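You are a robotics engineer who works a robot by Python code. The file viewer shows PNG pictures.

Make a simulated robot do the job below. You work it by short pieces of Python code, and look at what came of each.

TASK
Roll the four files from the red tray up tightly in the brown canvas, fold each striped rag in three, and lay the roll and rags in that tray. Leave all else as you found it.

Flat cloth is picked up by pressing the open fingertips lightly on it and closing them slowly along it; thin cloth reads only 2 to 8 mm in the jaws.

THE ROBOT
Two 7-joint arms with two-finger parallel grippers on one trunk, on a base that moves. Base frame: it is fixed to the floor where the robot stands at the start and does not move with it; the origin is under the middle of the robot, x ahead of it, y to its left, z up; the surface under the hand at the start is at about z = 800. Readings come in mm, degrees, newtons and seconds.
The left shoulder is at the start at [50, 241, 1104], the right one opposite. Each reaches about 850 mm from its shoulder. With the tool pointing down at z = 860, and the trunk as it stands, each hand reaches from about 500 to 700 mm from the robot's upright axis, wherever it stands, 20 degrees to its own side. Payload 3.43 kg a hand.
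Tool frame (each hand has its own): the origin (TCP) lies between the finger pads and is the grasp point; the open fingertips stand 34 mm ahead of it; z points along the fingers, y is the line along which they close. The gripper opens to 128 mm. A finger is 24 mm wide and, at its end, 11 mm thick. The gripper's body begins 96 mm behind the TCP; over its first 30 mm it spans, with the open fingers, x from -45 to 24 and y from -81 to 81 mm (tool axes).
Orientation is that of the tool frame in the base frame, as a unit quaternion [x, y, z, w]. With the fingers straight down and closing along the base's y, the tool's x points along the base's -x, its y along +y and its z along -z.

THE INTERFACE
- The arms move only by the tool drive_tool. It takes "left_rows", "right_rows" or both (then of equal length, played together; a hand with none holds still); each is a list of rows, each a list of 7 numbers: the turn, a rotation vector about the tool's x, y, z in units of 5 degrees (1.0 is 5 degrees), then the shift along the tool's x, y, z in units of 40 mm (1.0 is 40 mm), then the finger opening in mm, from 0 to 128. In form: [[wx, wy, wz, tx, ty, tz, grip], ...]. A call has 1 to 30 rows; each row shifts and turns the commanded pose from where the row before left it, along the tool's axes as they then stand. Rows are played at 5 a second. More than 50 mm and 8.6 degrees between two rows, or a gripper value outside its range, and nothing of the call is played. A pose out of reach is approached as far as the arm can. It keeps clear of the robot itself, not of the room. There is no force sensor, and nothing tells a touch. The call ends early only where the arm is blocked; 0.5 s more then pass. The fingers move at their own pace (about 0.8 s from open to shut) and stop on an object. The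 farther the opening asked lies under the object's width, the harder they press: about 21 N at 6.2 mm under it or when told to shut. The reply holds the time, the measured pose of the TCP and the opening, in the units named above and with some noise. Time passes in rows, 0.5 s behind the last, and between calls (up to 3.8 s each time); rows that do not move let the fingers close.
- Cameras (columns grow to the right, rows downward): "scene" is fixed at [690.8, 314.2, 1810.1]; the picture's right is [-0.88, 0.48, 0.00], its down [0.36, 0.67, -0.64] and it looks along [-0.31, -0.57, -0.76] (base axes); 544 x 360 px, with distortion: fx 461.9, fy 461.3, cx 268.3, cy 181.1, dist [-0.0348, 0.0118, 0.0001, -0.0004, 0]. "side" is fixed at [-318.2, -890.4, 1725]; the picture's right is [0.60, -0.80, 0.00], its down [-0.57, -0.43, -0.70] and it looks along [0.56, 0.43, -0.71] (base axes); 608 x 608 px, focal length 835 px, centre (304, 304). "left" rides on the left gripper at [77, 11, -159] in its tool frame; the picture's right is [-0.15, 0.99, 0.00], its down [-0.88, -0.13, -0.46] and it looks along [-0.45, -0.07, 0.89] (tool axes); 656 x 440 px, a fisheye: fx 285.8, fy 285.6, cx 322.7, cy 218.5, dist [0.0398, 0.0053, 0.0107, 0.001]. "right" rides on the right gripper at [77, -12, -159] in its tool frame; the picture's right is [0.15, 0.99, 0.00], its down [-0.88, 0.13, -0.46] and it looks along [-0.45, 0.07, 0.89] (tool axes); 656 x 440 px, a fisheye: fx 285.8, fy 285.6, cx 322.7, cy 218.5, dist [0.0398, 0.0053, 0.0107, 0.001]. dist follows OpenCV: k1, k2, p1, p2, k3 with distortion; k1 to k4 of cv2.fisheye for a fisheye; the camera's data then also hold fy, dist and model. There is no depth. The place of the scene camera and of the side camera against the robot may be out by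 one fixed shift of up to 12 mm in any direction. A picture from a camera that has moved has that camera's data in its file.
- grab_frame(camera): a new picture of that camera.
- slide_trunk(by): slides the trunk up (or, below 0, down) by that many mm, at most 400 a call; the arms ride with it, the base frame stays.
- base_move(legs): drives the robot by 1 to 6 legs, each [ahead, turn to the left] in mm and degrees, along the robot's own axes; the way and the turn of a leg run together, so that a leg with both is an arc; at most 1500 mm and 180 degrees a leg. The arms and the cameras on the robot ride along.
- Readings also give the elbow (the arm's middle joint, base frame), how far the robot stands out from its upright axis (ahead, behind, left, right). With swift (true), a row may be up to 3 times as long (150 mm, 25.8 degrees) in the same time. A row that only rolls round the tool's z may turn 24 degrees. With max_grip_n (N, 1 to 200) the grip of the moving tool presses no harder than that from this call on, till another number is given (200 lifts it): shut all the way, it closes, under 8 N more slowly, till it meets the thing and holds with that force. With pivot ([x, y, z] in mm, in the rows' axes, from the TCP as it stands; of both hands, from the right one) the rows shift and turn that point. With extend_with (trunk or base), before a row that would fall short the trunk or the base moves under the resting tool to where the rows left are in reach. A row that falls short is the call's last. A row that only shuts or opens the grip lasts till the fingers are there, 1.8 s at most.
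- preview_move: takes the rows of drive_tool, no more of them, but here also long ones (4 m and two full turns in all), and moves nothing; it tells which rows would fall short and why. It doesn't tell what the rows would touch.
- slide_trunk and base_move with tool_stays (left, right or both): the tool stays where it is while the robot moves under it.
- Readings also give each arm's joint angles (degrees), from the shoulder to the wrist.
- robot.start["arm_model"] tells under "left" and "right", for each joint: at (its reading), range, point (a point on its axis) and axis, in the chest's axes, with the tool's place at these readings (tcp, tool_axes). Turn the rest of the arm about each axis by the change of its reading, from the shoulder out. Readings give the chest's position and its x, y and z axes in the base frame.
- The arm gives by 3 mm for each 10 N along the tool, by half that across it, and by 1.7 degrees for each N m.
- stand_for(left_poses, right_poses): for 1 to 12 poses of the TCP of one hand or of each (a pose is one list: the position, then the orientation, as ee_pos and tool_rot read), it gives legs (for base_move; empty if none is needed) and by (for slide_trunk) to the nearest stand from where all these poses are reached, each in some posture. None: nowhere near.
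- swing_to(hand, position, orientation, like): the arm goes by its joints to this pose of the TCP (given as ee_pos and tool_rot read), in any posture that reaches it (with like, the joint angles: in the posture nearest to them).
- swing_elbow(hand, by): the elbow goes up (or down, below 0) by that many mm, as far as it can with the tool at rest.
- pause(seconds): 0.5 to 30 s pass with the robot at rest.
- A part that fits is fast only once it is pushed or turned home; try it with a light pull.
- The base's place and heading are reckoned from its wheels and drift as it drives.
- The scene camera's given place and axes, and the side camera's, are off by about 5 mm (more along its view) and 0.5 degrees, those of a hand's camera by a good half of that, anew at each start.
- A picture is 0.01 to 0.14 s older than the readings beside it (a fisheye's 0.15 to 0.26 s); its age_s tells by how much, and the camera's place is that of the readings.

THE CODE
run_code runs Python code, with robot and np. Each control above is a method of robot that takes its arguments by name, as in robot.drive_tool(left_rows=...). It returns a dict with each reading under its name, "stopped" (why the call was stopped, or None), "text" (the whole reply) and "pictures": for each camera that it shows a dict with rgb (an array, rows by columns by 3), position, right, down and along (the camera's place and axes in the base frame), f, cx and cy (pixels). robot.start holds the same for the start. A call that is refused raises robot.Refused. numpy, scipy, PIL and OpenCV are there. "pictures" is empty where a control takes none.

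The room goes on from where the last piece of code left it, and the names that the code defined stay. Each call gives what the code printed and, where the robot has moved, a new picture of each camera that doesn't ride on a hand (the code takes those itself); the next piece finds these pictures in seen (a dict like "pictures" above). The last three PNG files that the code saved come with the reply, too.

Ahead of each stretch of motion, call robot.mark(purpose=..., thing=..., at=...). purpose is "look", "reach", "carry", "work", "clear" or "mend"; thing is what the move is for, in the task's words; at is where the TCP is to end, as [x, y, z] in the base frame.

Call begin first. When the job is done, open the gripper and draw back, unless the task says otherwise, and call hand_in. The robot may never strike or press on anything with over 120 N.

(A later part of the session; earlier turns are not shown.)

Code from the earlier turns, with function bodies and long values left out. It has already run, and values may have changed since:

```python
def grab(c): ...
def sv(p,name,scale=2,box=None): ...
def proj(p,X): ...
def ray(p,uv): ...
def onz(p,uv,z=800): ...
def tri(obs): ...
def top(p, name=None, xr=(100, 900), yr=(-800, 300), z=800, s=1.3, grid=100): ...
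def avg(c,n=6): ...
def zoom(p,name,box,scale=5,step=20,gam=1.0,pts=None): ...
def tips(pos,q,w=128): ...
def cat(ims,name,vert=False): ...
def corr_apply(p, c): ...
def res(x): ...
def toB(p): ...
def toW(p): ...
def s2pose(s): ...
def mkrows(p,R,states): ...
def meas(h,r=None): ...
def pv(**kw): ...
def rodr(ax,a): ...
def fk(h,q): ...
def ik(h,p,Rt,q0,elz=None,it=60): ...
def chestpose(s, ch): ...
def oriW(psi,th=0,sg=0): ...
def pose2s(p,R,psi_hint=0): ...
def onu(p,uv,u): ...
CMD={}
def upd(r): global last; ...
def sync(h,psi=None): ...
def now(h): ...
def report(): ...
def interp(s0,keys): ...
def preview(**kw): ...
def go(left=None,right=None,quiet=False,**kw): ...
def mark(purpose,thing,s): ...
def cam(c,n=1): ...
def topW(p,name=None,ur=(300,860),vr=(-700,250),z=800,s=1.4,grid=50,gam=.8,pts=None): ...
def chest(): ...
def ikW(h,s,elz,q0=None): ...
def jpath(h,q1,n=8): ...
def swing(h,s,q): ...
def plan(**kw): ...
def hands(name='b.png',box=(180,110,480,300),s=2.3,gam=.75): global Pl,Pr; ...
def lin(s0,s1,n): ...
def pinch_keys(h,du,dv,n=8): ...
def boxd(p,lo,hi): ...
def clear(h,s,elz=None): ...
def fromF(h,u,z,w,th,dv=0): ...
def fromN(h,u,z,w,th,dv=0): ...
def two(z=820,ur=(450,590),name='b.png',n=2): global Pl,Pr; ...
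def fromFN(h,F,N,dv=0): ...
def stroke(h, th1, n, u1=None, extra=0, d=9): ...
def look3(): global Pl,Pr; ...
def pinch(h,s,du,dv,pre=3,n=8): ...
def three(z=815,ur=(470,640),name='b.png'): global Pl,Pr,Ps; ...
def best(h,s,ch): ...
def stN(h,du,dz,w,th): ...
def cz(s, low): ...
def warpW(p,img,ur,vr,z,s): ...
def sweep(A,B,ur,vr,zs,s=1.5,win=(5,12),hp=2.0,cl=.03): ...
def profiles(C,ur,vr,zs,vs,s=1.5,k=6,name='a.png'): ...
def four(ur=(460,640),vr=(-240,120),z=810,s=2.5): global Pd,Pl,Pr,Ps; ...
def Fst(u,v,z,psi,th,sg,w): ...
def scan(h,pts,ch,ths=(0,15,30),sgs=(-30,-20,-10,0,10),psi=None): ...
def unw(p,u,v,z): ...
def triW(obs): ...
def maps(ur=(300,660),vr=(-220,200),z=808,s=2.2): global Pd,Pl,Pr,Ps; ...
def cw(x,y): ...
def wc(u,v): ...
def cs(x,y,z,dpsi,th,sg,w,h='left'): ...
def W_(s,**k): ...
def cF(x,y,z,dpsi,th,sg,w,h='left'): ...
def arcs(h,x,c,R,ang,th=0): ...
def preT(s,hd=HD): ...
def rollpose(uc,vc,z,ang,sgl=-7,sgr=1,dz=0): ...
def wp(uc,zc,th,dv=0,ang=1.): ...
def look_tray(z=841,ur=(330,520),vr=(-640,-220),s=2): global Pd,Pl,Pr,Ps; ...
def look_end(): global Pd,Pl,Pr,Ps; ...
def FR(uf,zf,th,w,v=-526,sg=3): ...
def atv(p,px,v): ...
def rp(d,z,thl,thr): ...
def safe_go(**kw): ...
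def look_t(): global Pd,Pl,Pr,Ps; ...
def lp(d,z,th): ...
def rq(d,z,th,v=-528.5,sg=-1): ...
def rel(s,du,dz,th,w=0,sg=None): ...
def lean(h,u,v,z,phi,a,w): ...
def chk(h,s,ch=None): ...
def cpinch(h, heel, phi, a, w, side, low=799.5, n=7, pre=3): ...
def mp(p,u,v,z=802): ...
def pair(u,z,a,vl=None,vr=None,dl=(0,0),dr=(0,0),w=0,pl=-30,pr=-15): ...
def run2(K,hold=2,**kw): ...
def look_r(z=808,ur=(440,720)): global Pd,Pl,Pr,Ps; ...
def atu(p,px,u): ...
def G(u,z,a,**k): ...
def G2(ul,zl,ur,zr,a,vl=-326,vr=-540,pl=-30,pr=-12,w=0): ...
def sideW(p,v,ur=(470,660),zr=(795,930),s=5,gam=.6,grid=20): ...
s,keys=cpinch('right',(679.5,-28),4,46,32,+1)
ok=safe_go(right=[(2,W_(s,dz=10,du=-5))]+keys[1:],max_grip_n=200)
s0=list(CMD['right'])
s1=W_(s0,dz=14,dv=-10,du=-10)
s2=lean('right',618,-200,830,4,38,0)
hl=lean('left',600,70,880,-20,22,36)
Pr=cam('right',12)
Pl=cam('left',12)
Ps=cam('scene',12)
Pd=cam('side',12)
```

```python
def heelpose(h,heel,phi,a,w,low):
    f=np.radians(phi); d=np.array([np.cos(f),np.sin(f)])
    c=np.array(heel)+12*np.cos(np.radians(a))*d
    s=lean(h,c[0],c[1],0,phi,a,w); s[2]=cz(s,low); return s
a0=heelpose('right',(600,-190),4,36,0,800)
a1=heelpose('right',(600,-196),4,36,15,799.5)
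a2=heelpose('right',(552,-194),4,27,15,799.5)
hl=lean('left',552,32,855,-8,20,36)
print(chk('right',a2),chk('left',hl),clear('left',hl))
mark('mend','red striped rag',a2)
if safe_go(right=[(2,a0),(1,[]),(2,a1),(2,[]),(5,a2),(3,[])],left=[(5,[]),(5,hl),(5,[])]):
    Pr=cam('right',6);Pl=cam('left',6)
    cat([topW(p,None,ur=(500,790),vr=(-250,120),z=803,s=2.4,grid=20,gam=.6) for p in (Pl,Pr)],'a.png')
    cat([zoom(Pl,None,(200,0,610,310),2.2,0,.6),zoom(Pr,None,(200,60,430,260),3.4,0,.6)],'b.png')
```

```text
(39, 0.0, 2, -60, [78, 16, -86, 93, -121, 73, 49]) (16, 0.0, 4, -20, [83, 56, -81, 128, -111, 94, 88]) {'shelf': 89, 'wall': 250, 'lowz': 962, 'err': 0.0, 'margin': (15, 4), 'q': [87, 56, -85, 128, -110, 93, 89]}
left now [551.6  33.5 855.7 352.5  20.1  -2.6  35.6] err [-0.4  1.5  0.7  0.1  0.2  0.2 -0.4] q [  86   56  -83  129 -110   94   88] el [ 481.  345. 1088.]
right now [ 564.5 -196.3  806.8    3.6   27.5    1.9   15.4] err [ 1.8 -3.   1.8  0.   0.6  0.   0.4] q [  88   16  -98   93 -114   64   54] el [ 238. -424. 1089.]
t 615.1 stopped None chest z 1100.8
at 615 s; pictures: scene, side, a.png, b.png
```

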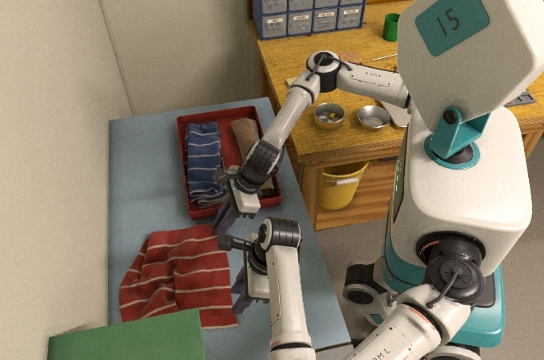

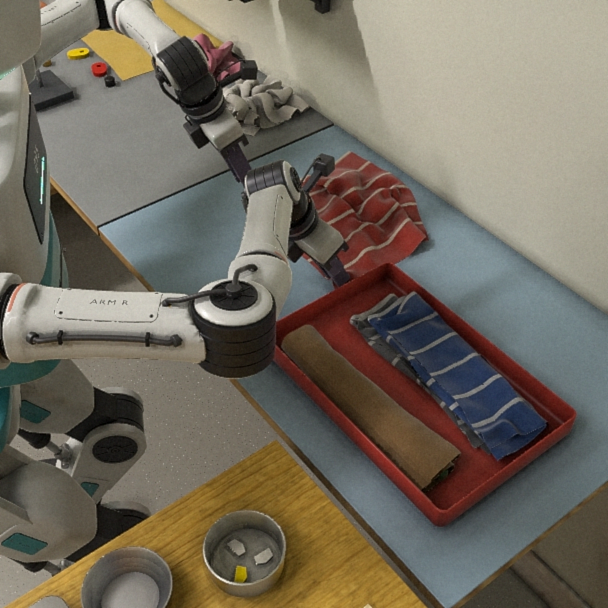

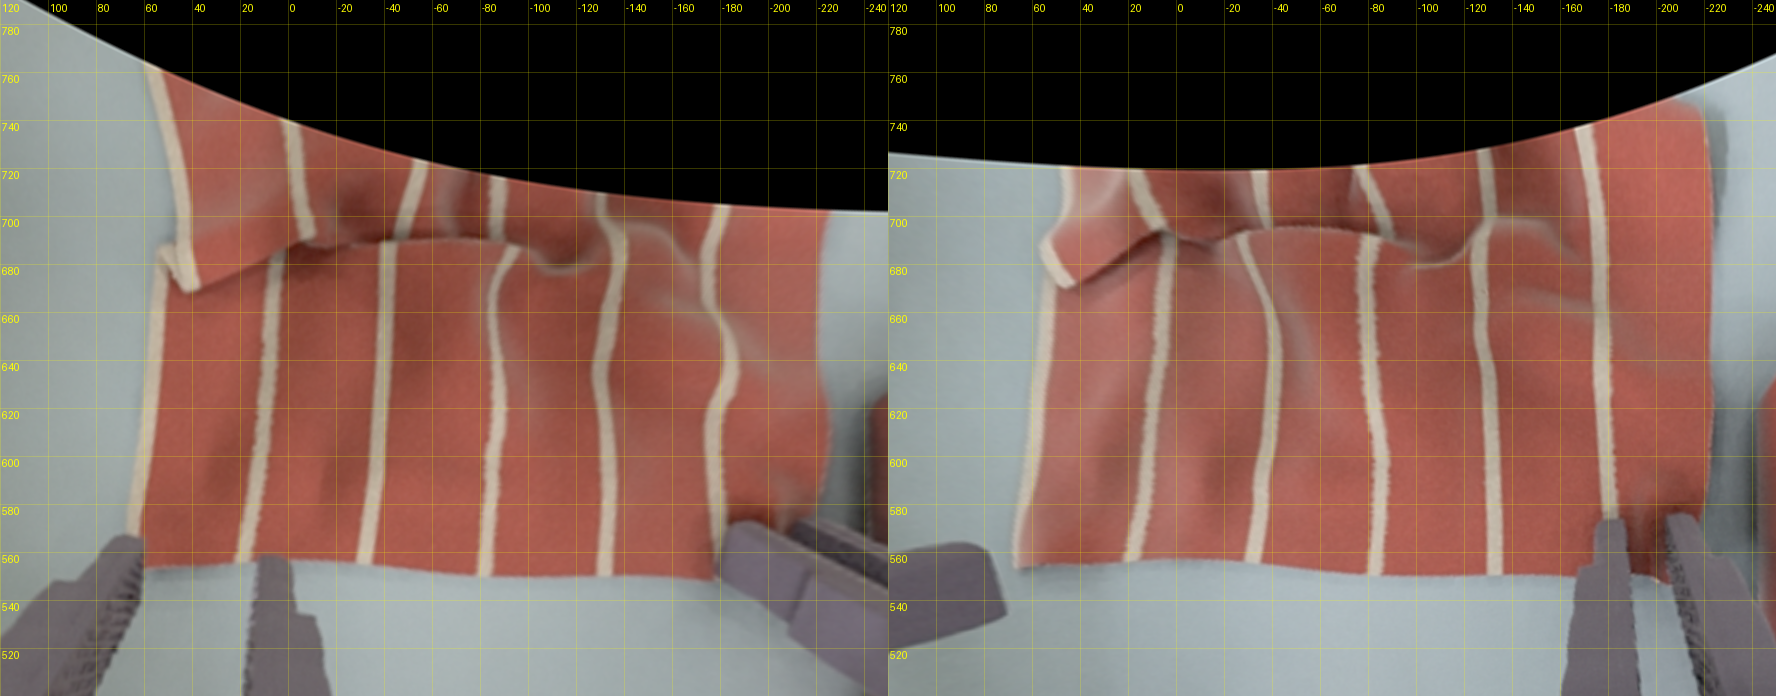

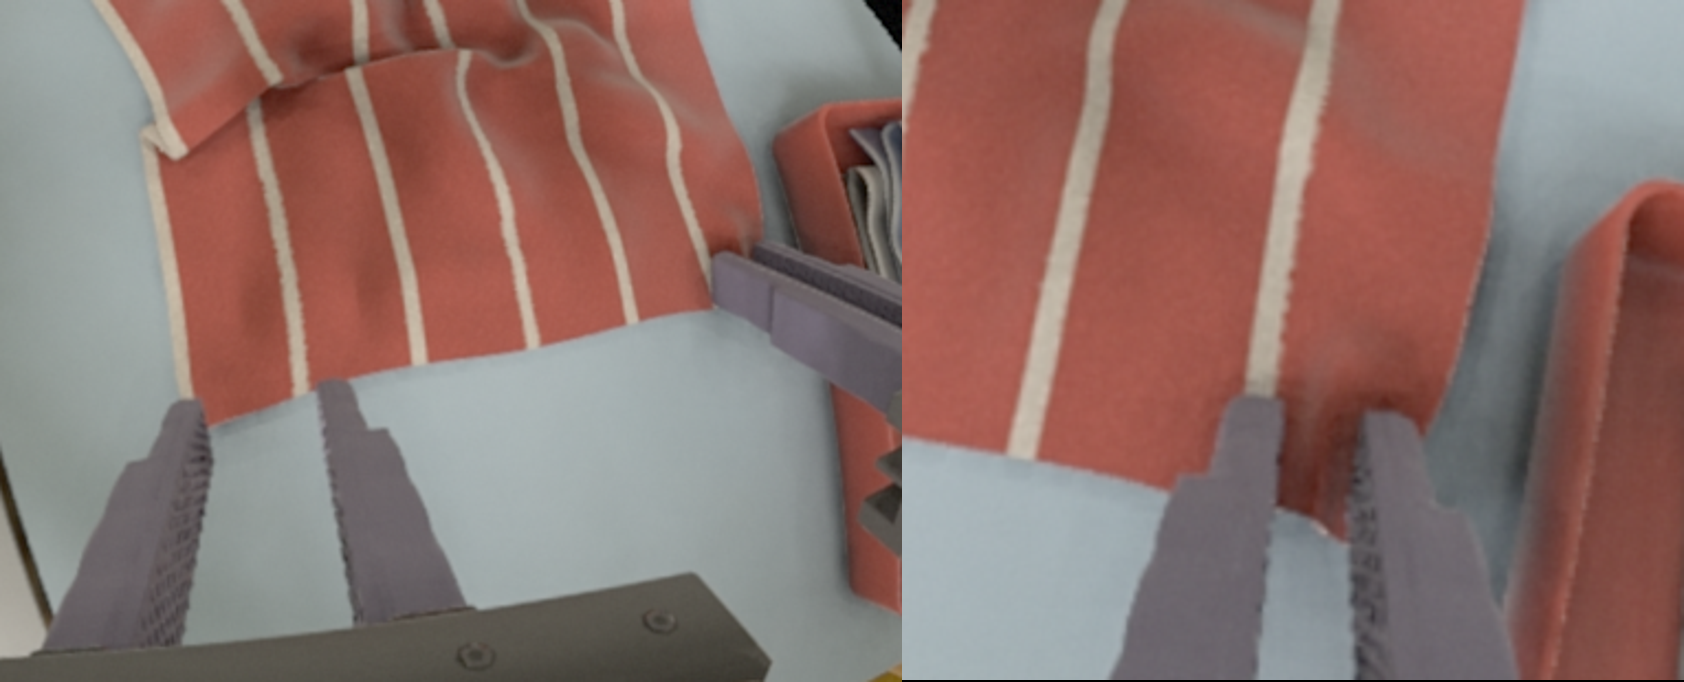

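```python
s,keys=cpinch('left',(562,45),-7,20,32,-1)
print(np.round(s,1),chk('left',s),clear('left',s))
r1=W_(list(CMD['right']),du=-0.5,dv=6.5,w=0)
Lk=[(2,W_(s,dz=16))]+keys[1:]; n=sum(k[0] for k in Lk)
mark('reach','red striped rag',s)
ok=safe_go(left=Lk,right=[(n-6,[]),(4,r1),(2,[])],max_grip_n=200)
if ok:
    Pr=cam('right',6);Pl=cam('left',6)
    cat([zoom(Pl,None,(200,20,610,330),2.2,0,.6),zoom(Pr,None,(20,20,430,330),2.2,0,.6)],'b.png')
```

```text
[573.2  43.6 803.6 353.4  19.9  -2.4  32. ] (19, 0.0, 4, 60, [111, 53, -124, 125, -111, 69, 94]) {'shelf': 94, 'wall': 229, 'lowz': 910, 'err': 0.0, 'margin': (19, 4), 'q': [86, 58, -95, 125, -116, 83, 88]}
left now [571.   30.7 805.3 353.5  19.8  -2.2   2.8] err [-0.4  1.9  1.7  0.1 -0.   0.2  2.8] q [  79   56  -86  124 -118   88   88] el [ 480.  342. 1066.]
right now [ 563.5 -190.5  806.7    3.9   27.     1.7    2.2] err [ 1.4 -3.8  1.8  0.3  0.  -0.1  2.2] q [  88   15  -98   92 -114   65   54] el [ 242. -419. 1089.]
t 618.0 stopped None chest z 1100.8
at 618 s; pictures: scene, side, b.png
```

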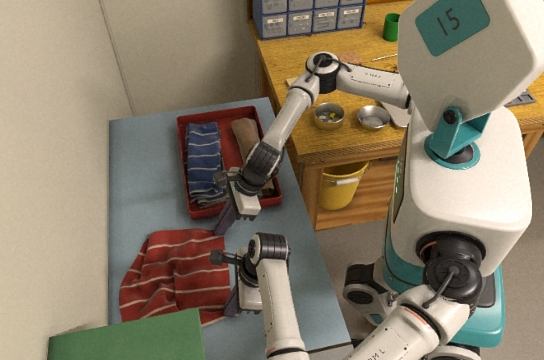

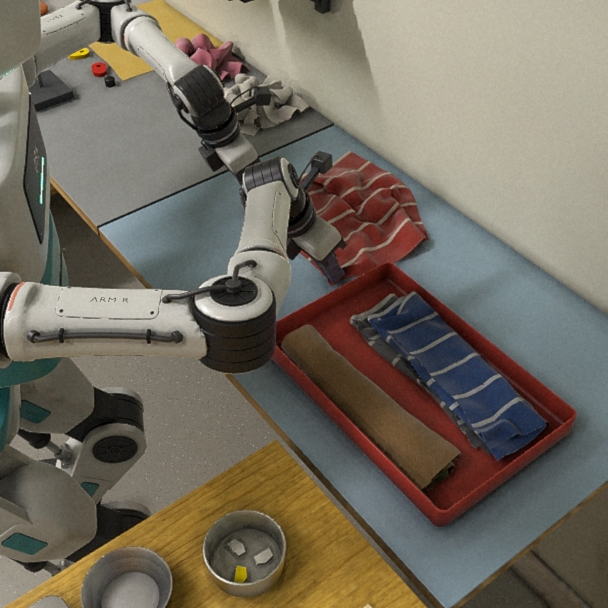

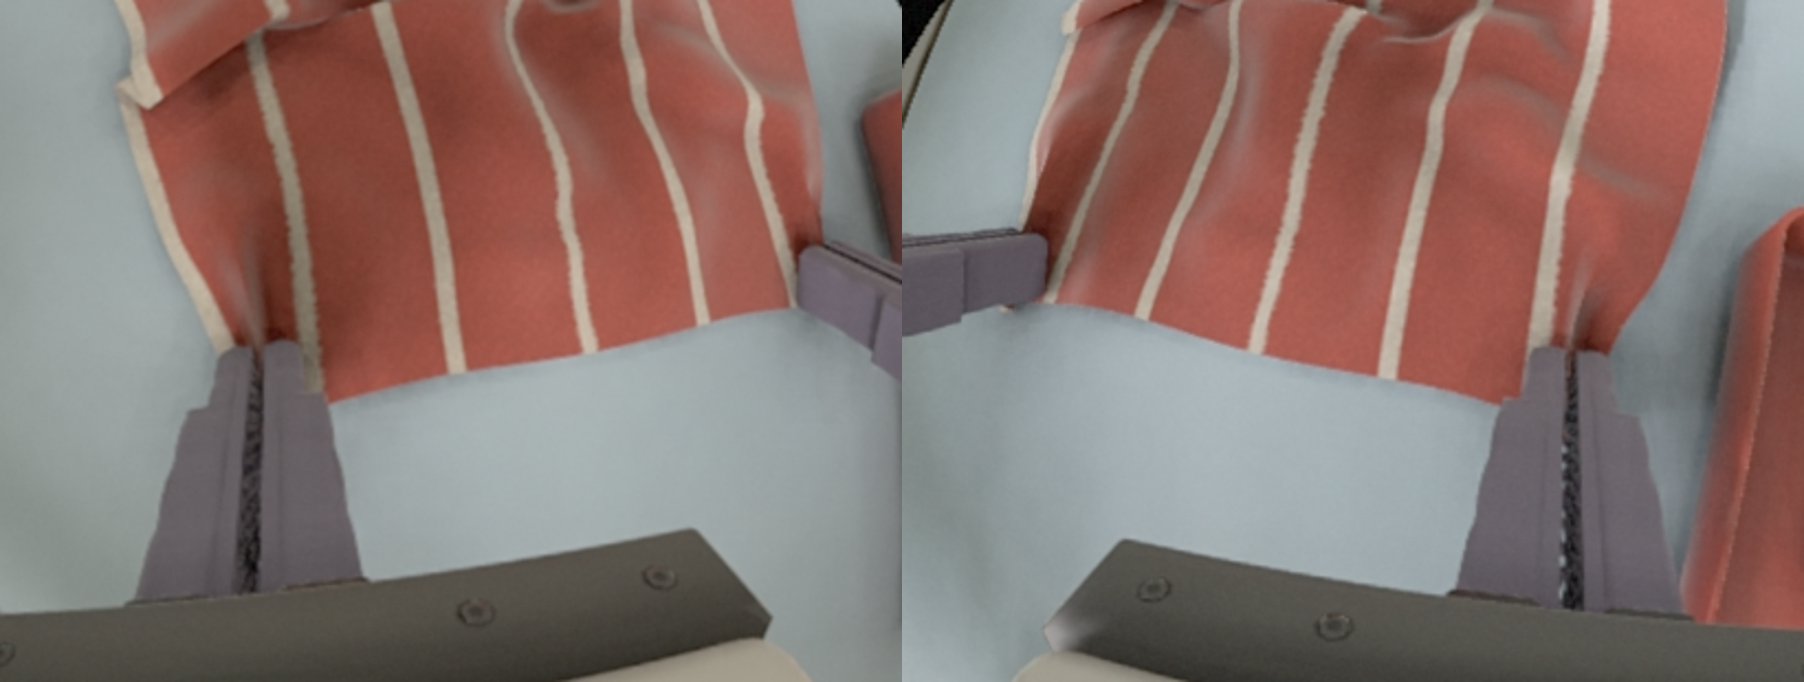

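```python
K=[(3,pair(590,880,27,26,-188,pl=-12,pr=2)),(4,pair(650,1000,37,-10,-224,pl=-20,pr=-2)),(3,pair(668,1060,40,-110,-324,pl=-25,pr=-6)),(6,pair(650,1078,40,-332,-546,pl=-29,pr=-8))]
okk=True
for n,k in K:
    c=clear('left',k[0]); print([round(x) for x in k[0][:3]],chk('left',k[0]),chk('right',k[1]),c['shelf']); okk&=c['shelf']>25
mark('carry','red striped rag',K[-1][1][1])
if okk and run2(K,hold=5): look_r(805,(520,780))
```

```text
[590, 26, 880] (17, 0.0, 4, -20, [82, 57, -78, 127, -117, 93, 81]) (35, 0.0, 2, 20, [94, 12, -92, 86, -106, 71, 50]) 96
[650, -10, 1000] (27, 0.0, 4, 60, [108, 55, -89, 117, -108, 85, 68]) (34, 0.0, 2, 60, [101, 11, -85, 76, -107, 72, 45]) 68
[668, -110, 1060] (24, 0.0, 6, 60, [102, 37, -76, 100, -112, 91, 61]) (38, 0.0, 2, 60, [100, 15, -75, 67, -109, 76, 32]) 58
[650, -332, 1078] (16, 0.0, 2, 60, [100, -7, -65, 51, -129, 89, 48]) (34, 0.0, 4, 60, [100, 21, -64, 36, -106, 75, -5]) 259
left now [ 650.5 -329.9 1078.6  337.2   36.4  -18.1    2.8] err [0.5 2.1 0.6 0.2 0.2 0.  2.8] q [ 106   -5  -78   51 -116   84   52] el [ 450.   35. 1191.]
right now [ 650.6 -548.5 1078.8   -6.2   39.8   -5.2    2.2] err [ 0.6 -2.5  0.8 -0.   0.1 -0.1  2.2] q [105  22 -78  35 -93  71  -5] el [ 209. -443. 1181.]
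t 622.3 stopped None chest z 1102.6
at 623 s; pictures: scene, side, a.png, b.png
```

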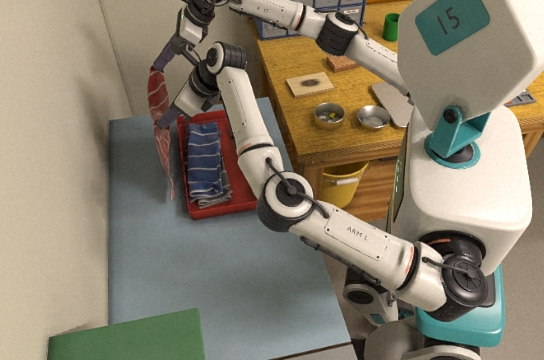

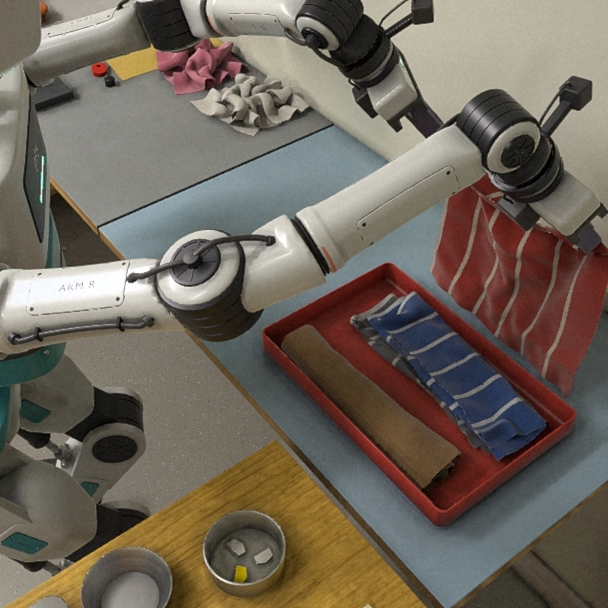

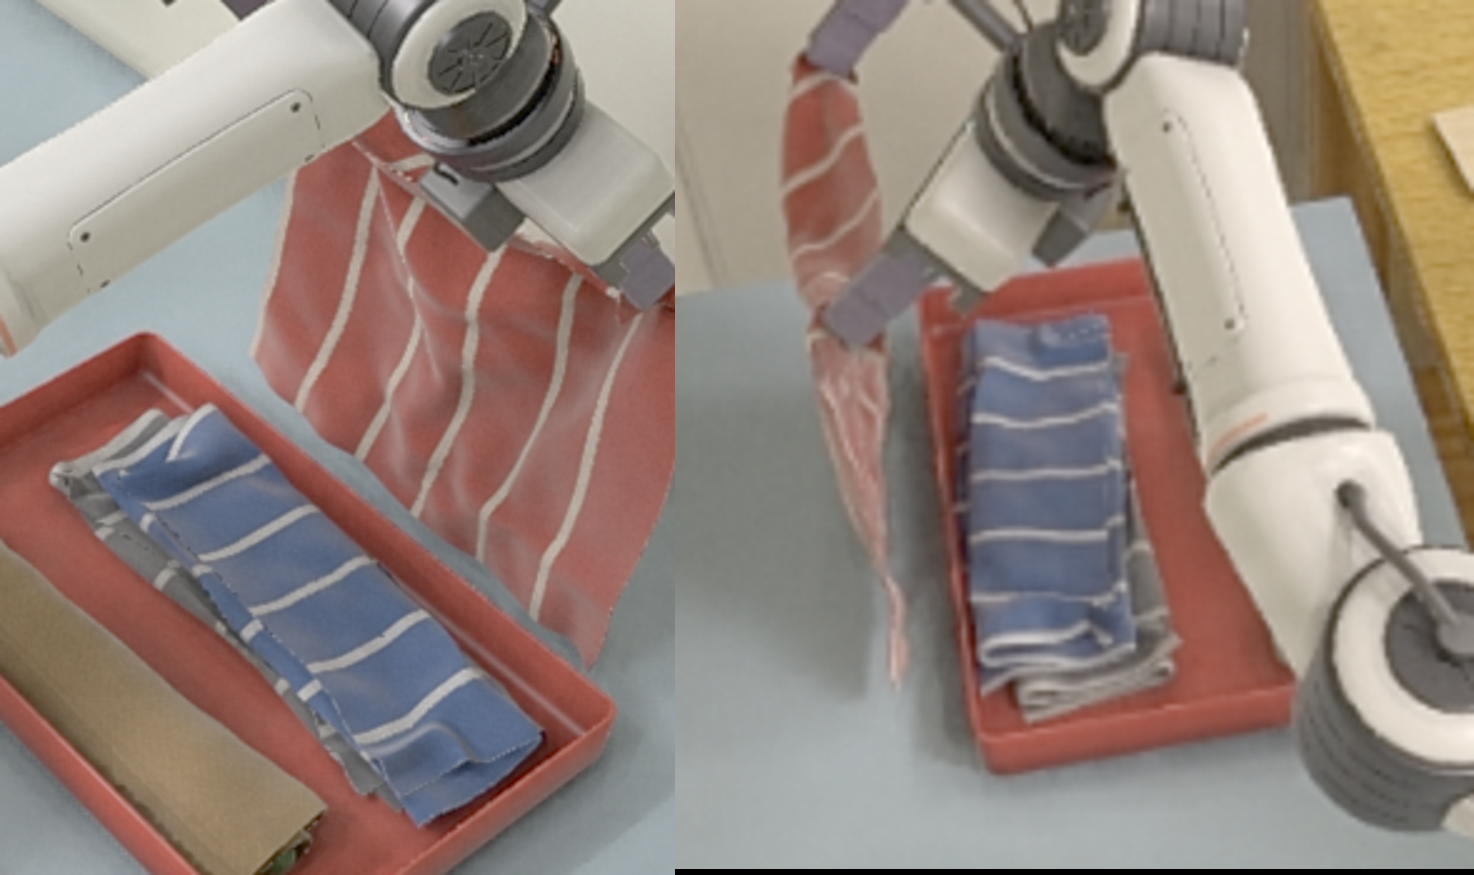

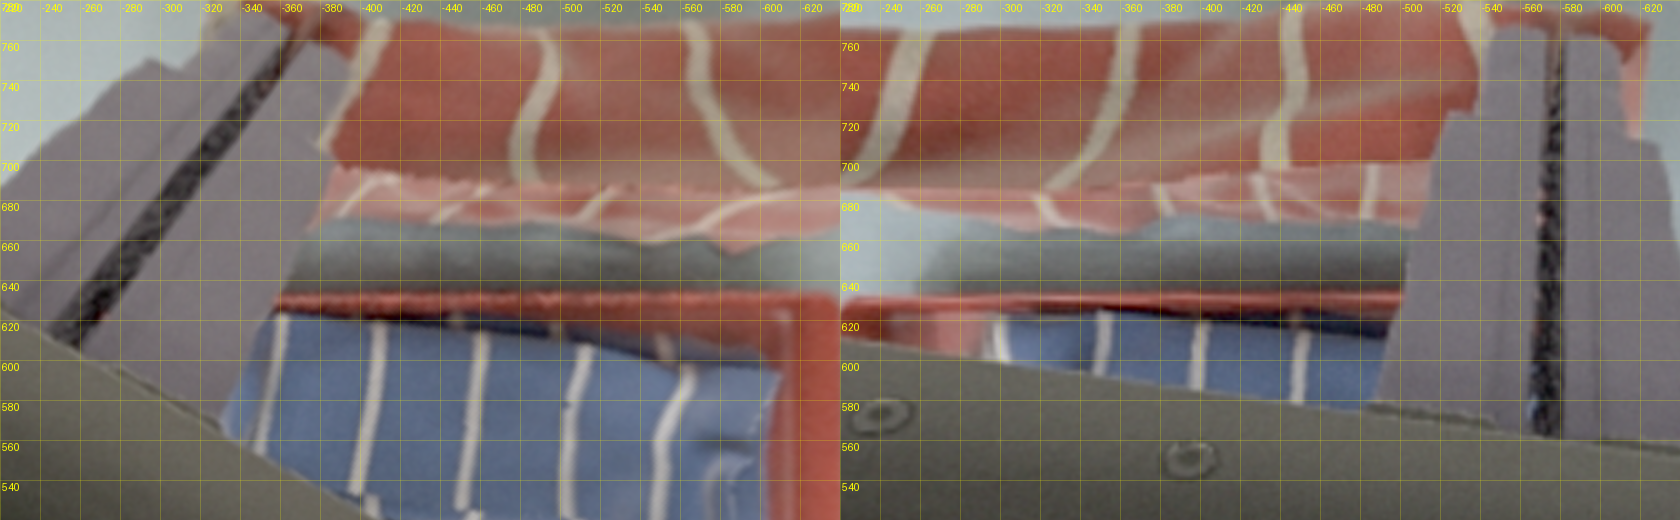

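```python
VL2,VR2=-339,-553
K=[(3,pair(590,1070,37,VL2,VR2,pr=-8)),(2,pair(545,1045,33,VL2,VR2,pr=-8)),(3,pair(500,1004,28,VL2,VR2,pr=-8)),(3,pair(442,960,22,VL2,VR2,pr=-8)),(3,G2(420,966,415,966,20,VL2,VR2,pr=-8))]
for n,k in K: print([round(x) for x in k[0][:3]],chk('left',k[0])[:3],chk('right',k[1])[:3])
mark('carry','red striped rag',K[-1][1][1])
if run2(K,hold=3): look_r(835,(380,680))
```

```text
[590, -339, 1070] (15, 0.0, 2) (38, 0.0, 6)
[545, -339, 1045] (14, 0.0, 2) (37, 0.0, 6)
[500, -339, 1004] (13, 0.0, 2) (38, 0.0, 6)
[442, -339, 960] (11, 0.0, 2) (38, 0.0, 6)
[409, -339, 962] (8, 0.0, 2) (35, 0.0, 6)
left now [ 409.2 -337.   962.3  331.6   17.3   -9.9    2.8] err [ 0.4  2.   0.4  0.1 -0.2 -0.1  2.8] q [ 100  -15  -79   70 -104   98   79] el [ 422.  -11. 1156.]
right now [ 404.7 -555.9  962.2   -7.4   20.    -2.9    2.2] err [ 0.9 -2.9  0.3  0.1  0.2 -0.2  2.2] q [100  62 -83  90 -89  86  11] el [  23. -538. 1132.]
t 626.0 stopped None chest z 1101.8
at 626 s; pictures: scene, side, a.png, b.png
```

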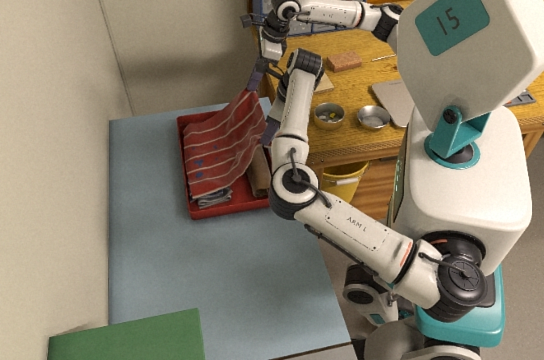

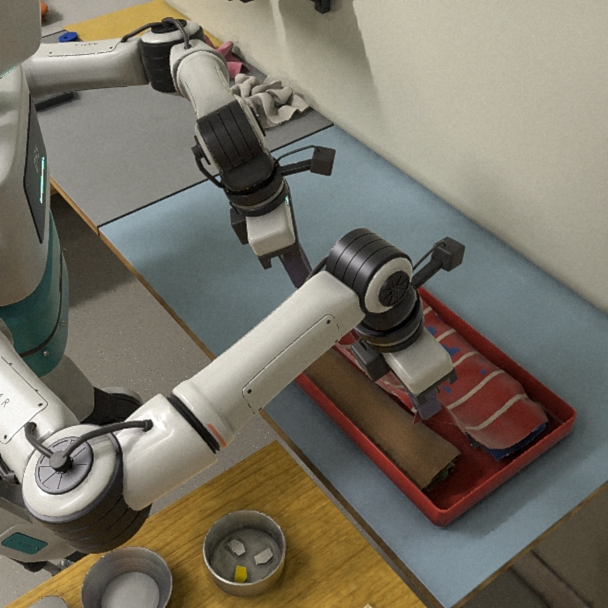

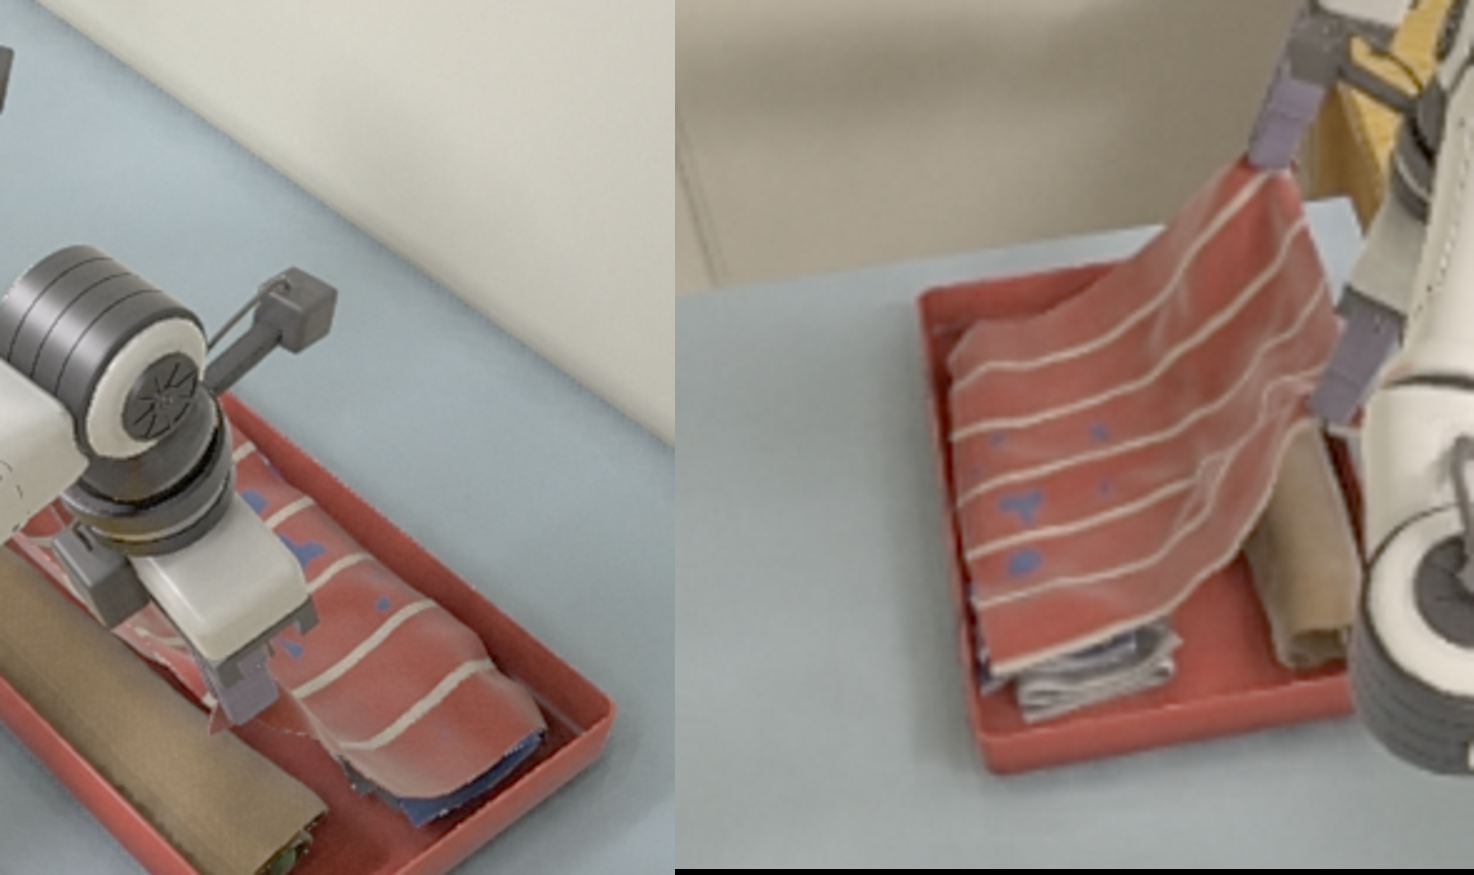

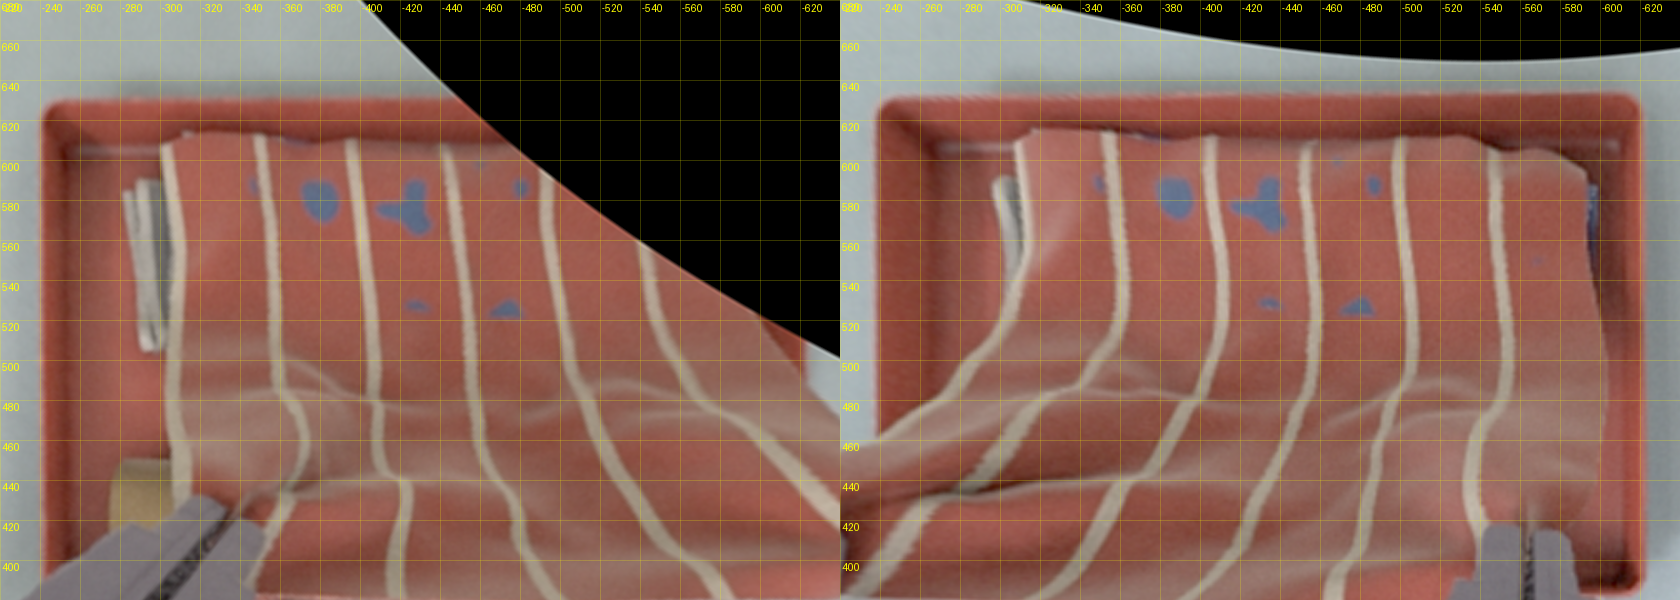

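```python
K=[(3,G2(474,988,468,988,22,VL2,VR2,pr=-8)),(3,G2(521,990,515,990,25,VL2,VR2,pr=-8)),(3,G2(565,956,559,956,27,VL2,VR2,pr=-8)),(4,G2(603,916,595,916,28,VL2,VR2,pr=-8))]
for n,k in K: print([round(x) for x in k[0][:3]],chk('left',k[0])[:3],chk('right',k[1])[:3])
mark('work','fold the red striped rag in three',K[-1][1][1])
if run2(K):
    look_r(838,(440,700))
    Ps=cam('scene',12);Pd=cam('side',12)
    cat([sideW(Ps,-303,zr=(790,940)),zoom(Pd,None,(450,340,570,470),5.7,0,.6)],'c.png')
```

```text
[463, -339, 984] (10, 0.0, 2) (34, 0.0, 6)
[510, -339, 985] (13, 0.0, 2) (38, 0.0, 6)
[554, -339, 951] (16, 0.0, 2) (47, 0.0, 3)
[592, -339, 910] (17, 0.0, 2) (48, 0.0, 6)
left now [ 592.8 -337.2  910.6  333.    24.7  -13.3    2.8] err [ 0.4  1.8  0.3 -0.  -0.1  0.3  2.8] q [  94   -6  -86   56 -113   81   60] el [ 456.   24. 1123.]
right now [ 585.5 -556.5  910.8   -7.2   27.8   -4.     2.2] err [ 1.1 -3.5  0.4 -0.1  0.  -0.2  2.2] q [ 92  35 -85  55 -94  69   3] el [ 165. -491. 1115.]
t 629.3 stopped None chest z 1102.2
at 629 s; pictures: scene, side, a.png, b.png, c.png
```

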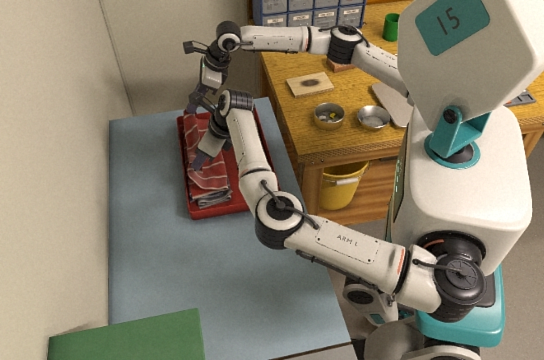

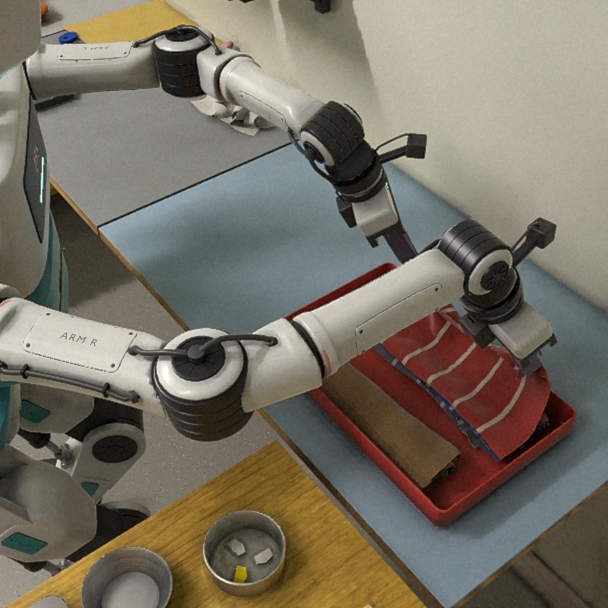

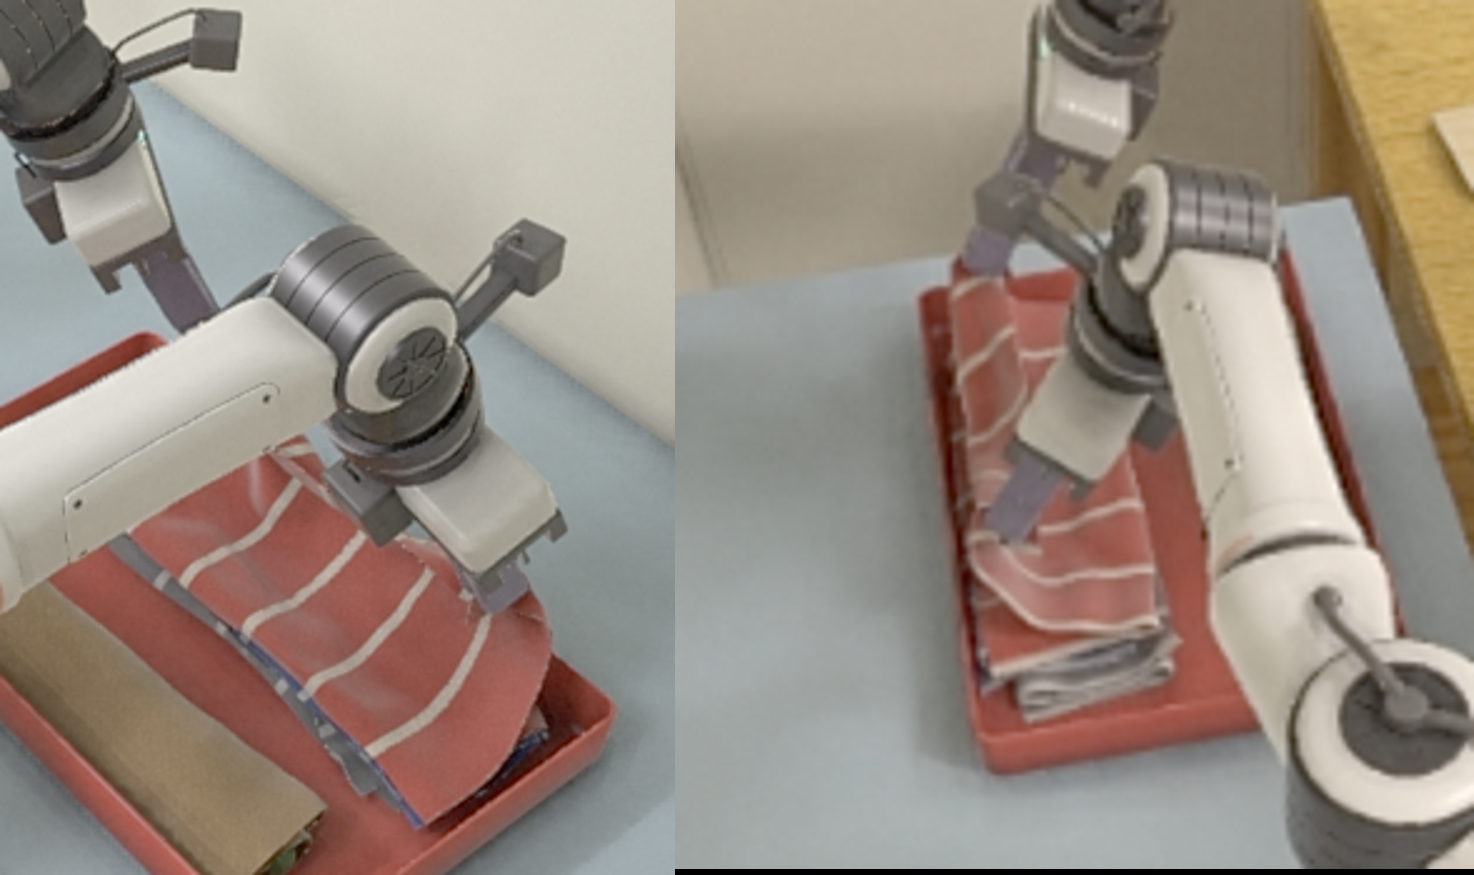

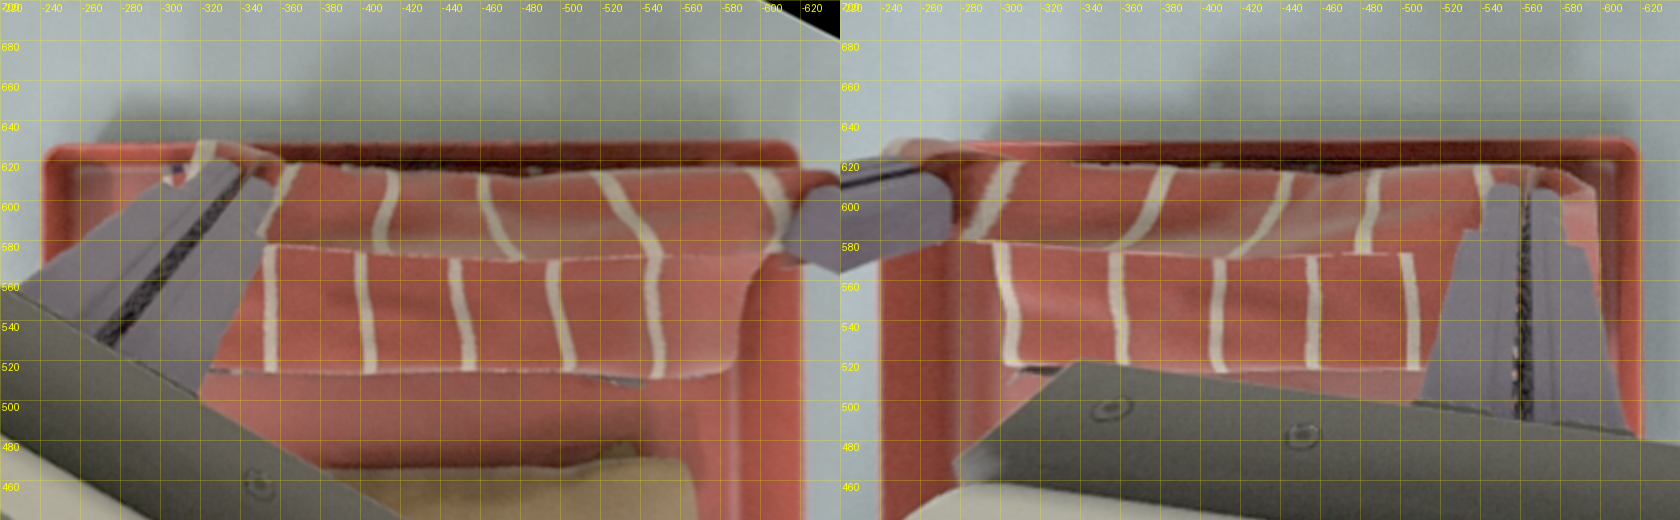

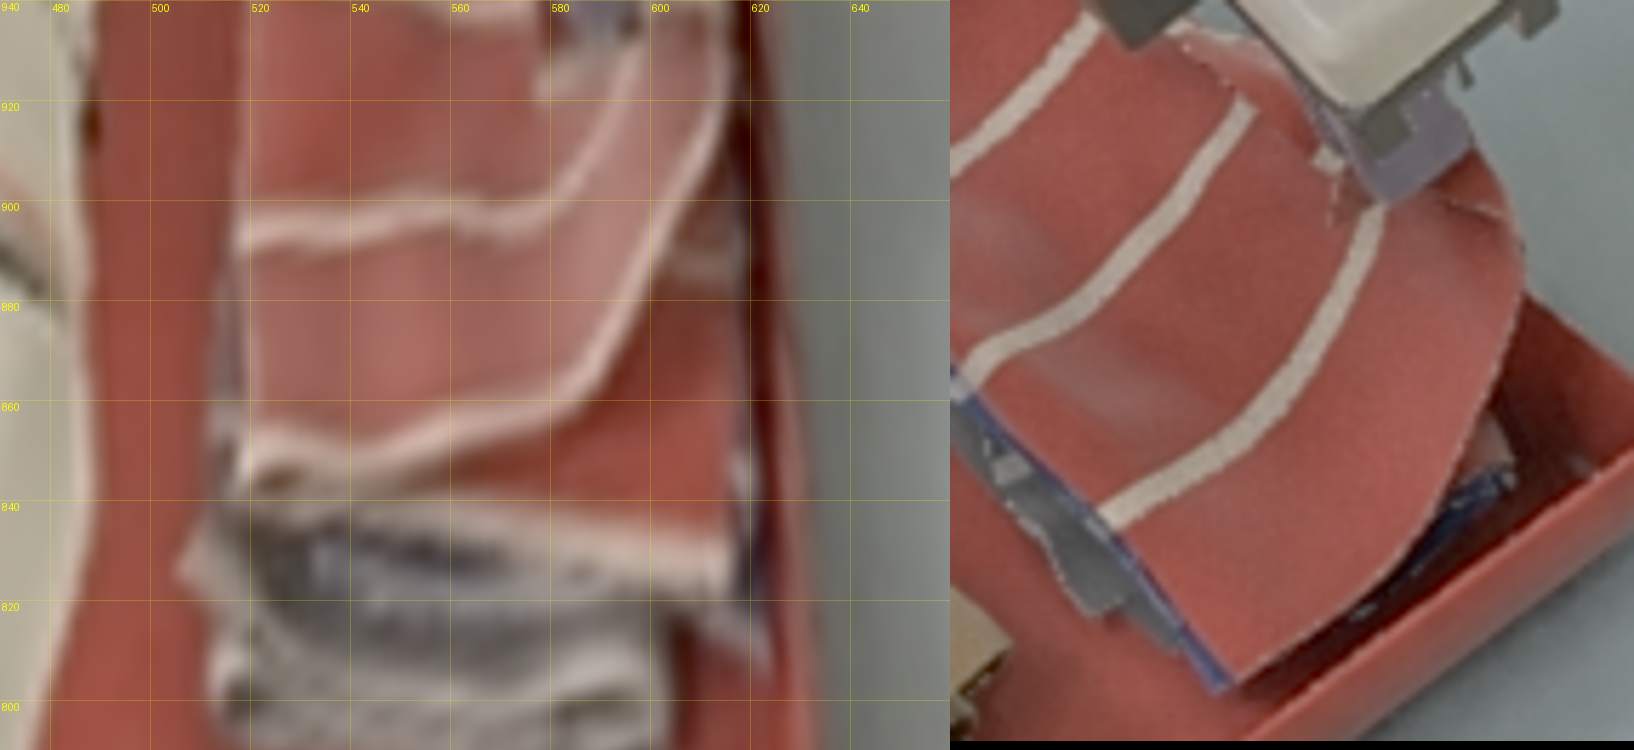

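```python
K=[(2,G2(600,888,593,888,25,VL2-2,VR2-2,pr=-8)),(3,G2(574,862,570,862,19,VL2-3,VR2-3,pr=-8)),(2,G2(550,852,546,852,16,VL2-3,VR2-3,pr=-8))]
for n,k in K: print([round(x) for x in k[0][:3]],chk('left',k[0])[:3],chk('right',k[1])[:3])
mark('work','fold the red striped rag in three',K[-1][1][1])
if run2(K):
    look_r(842,(440,700))
    Ps=cam('scene',12);Pd=cam('side',12)
    cat([sideW(Ps,-303,zr=(790,940)),zoom(Pd,None,(450,340,570,470),5.7,0,.6)],'c.png')
```

```text
[589, -341, 883] (15, 0.0, 2) (50, 0.0, 6)
[563, -342, 858] (11, 0.0, 2) (46, 0.0, 6)
[538, -342, 849] (9, 0.0, 2) (45, 0.0, 6)
left now [ 539.1 -340.2  849.2  331.1   14.    -8.     2.8] err [ 0.6  1.8  0.5  0.1  0.1 -0.1  2.8] q [  89  -13  -86   48 -108   84   57] el [ 434.   -5. 1096.]
right now [ 535.3 -559.3  848.8   -7.6   16.    -2.3    2.2] err [ 0.8 -3.3  0.1  0.1  0.1 -0.1  2.2] q [ 89  34 -87  53 -92  76   0] el [ 167. -490. 1100.]
t 631.4 stopped None chest z 1102.2
at 631 s; pictures: scene, side, a.png, b.png, c.png
```

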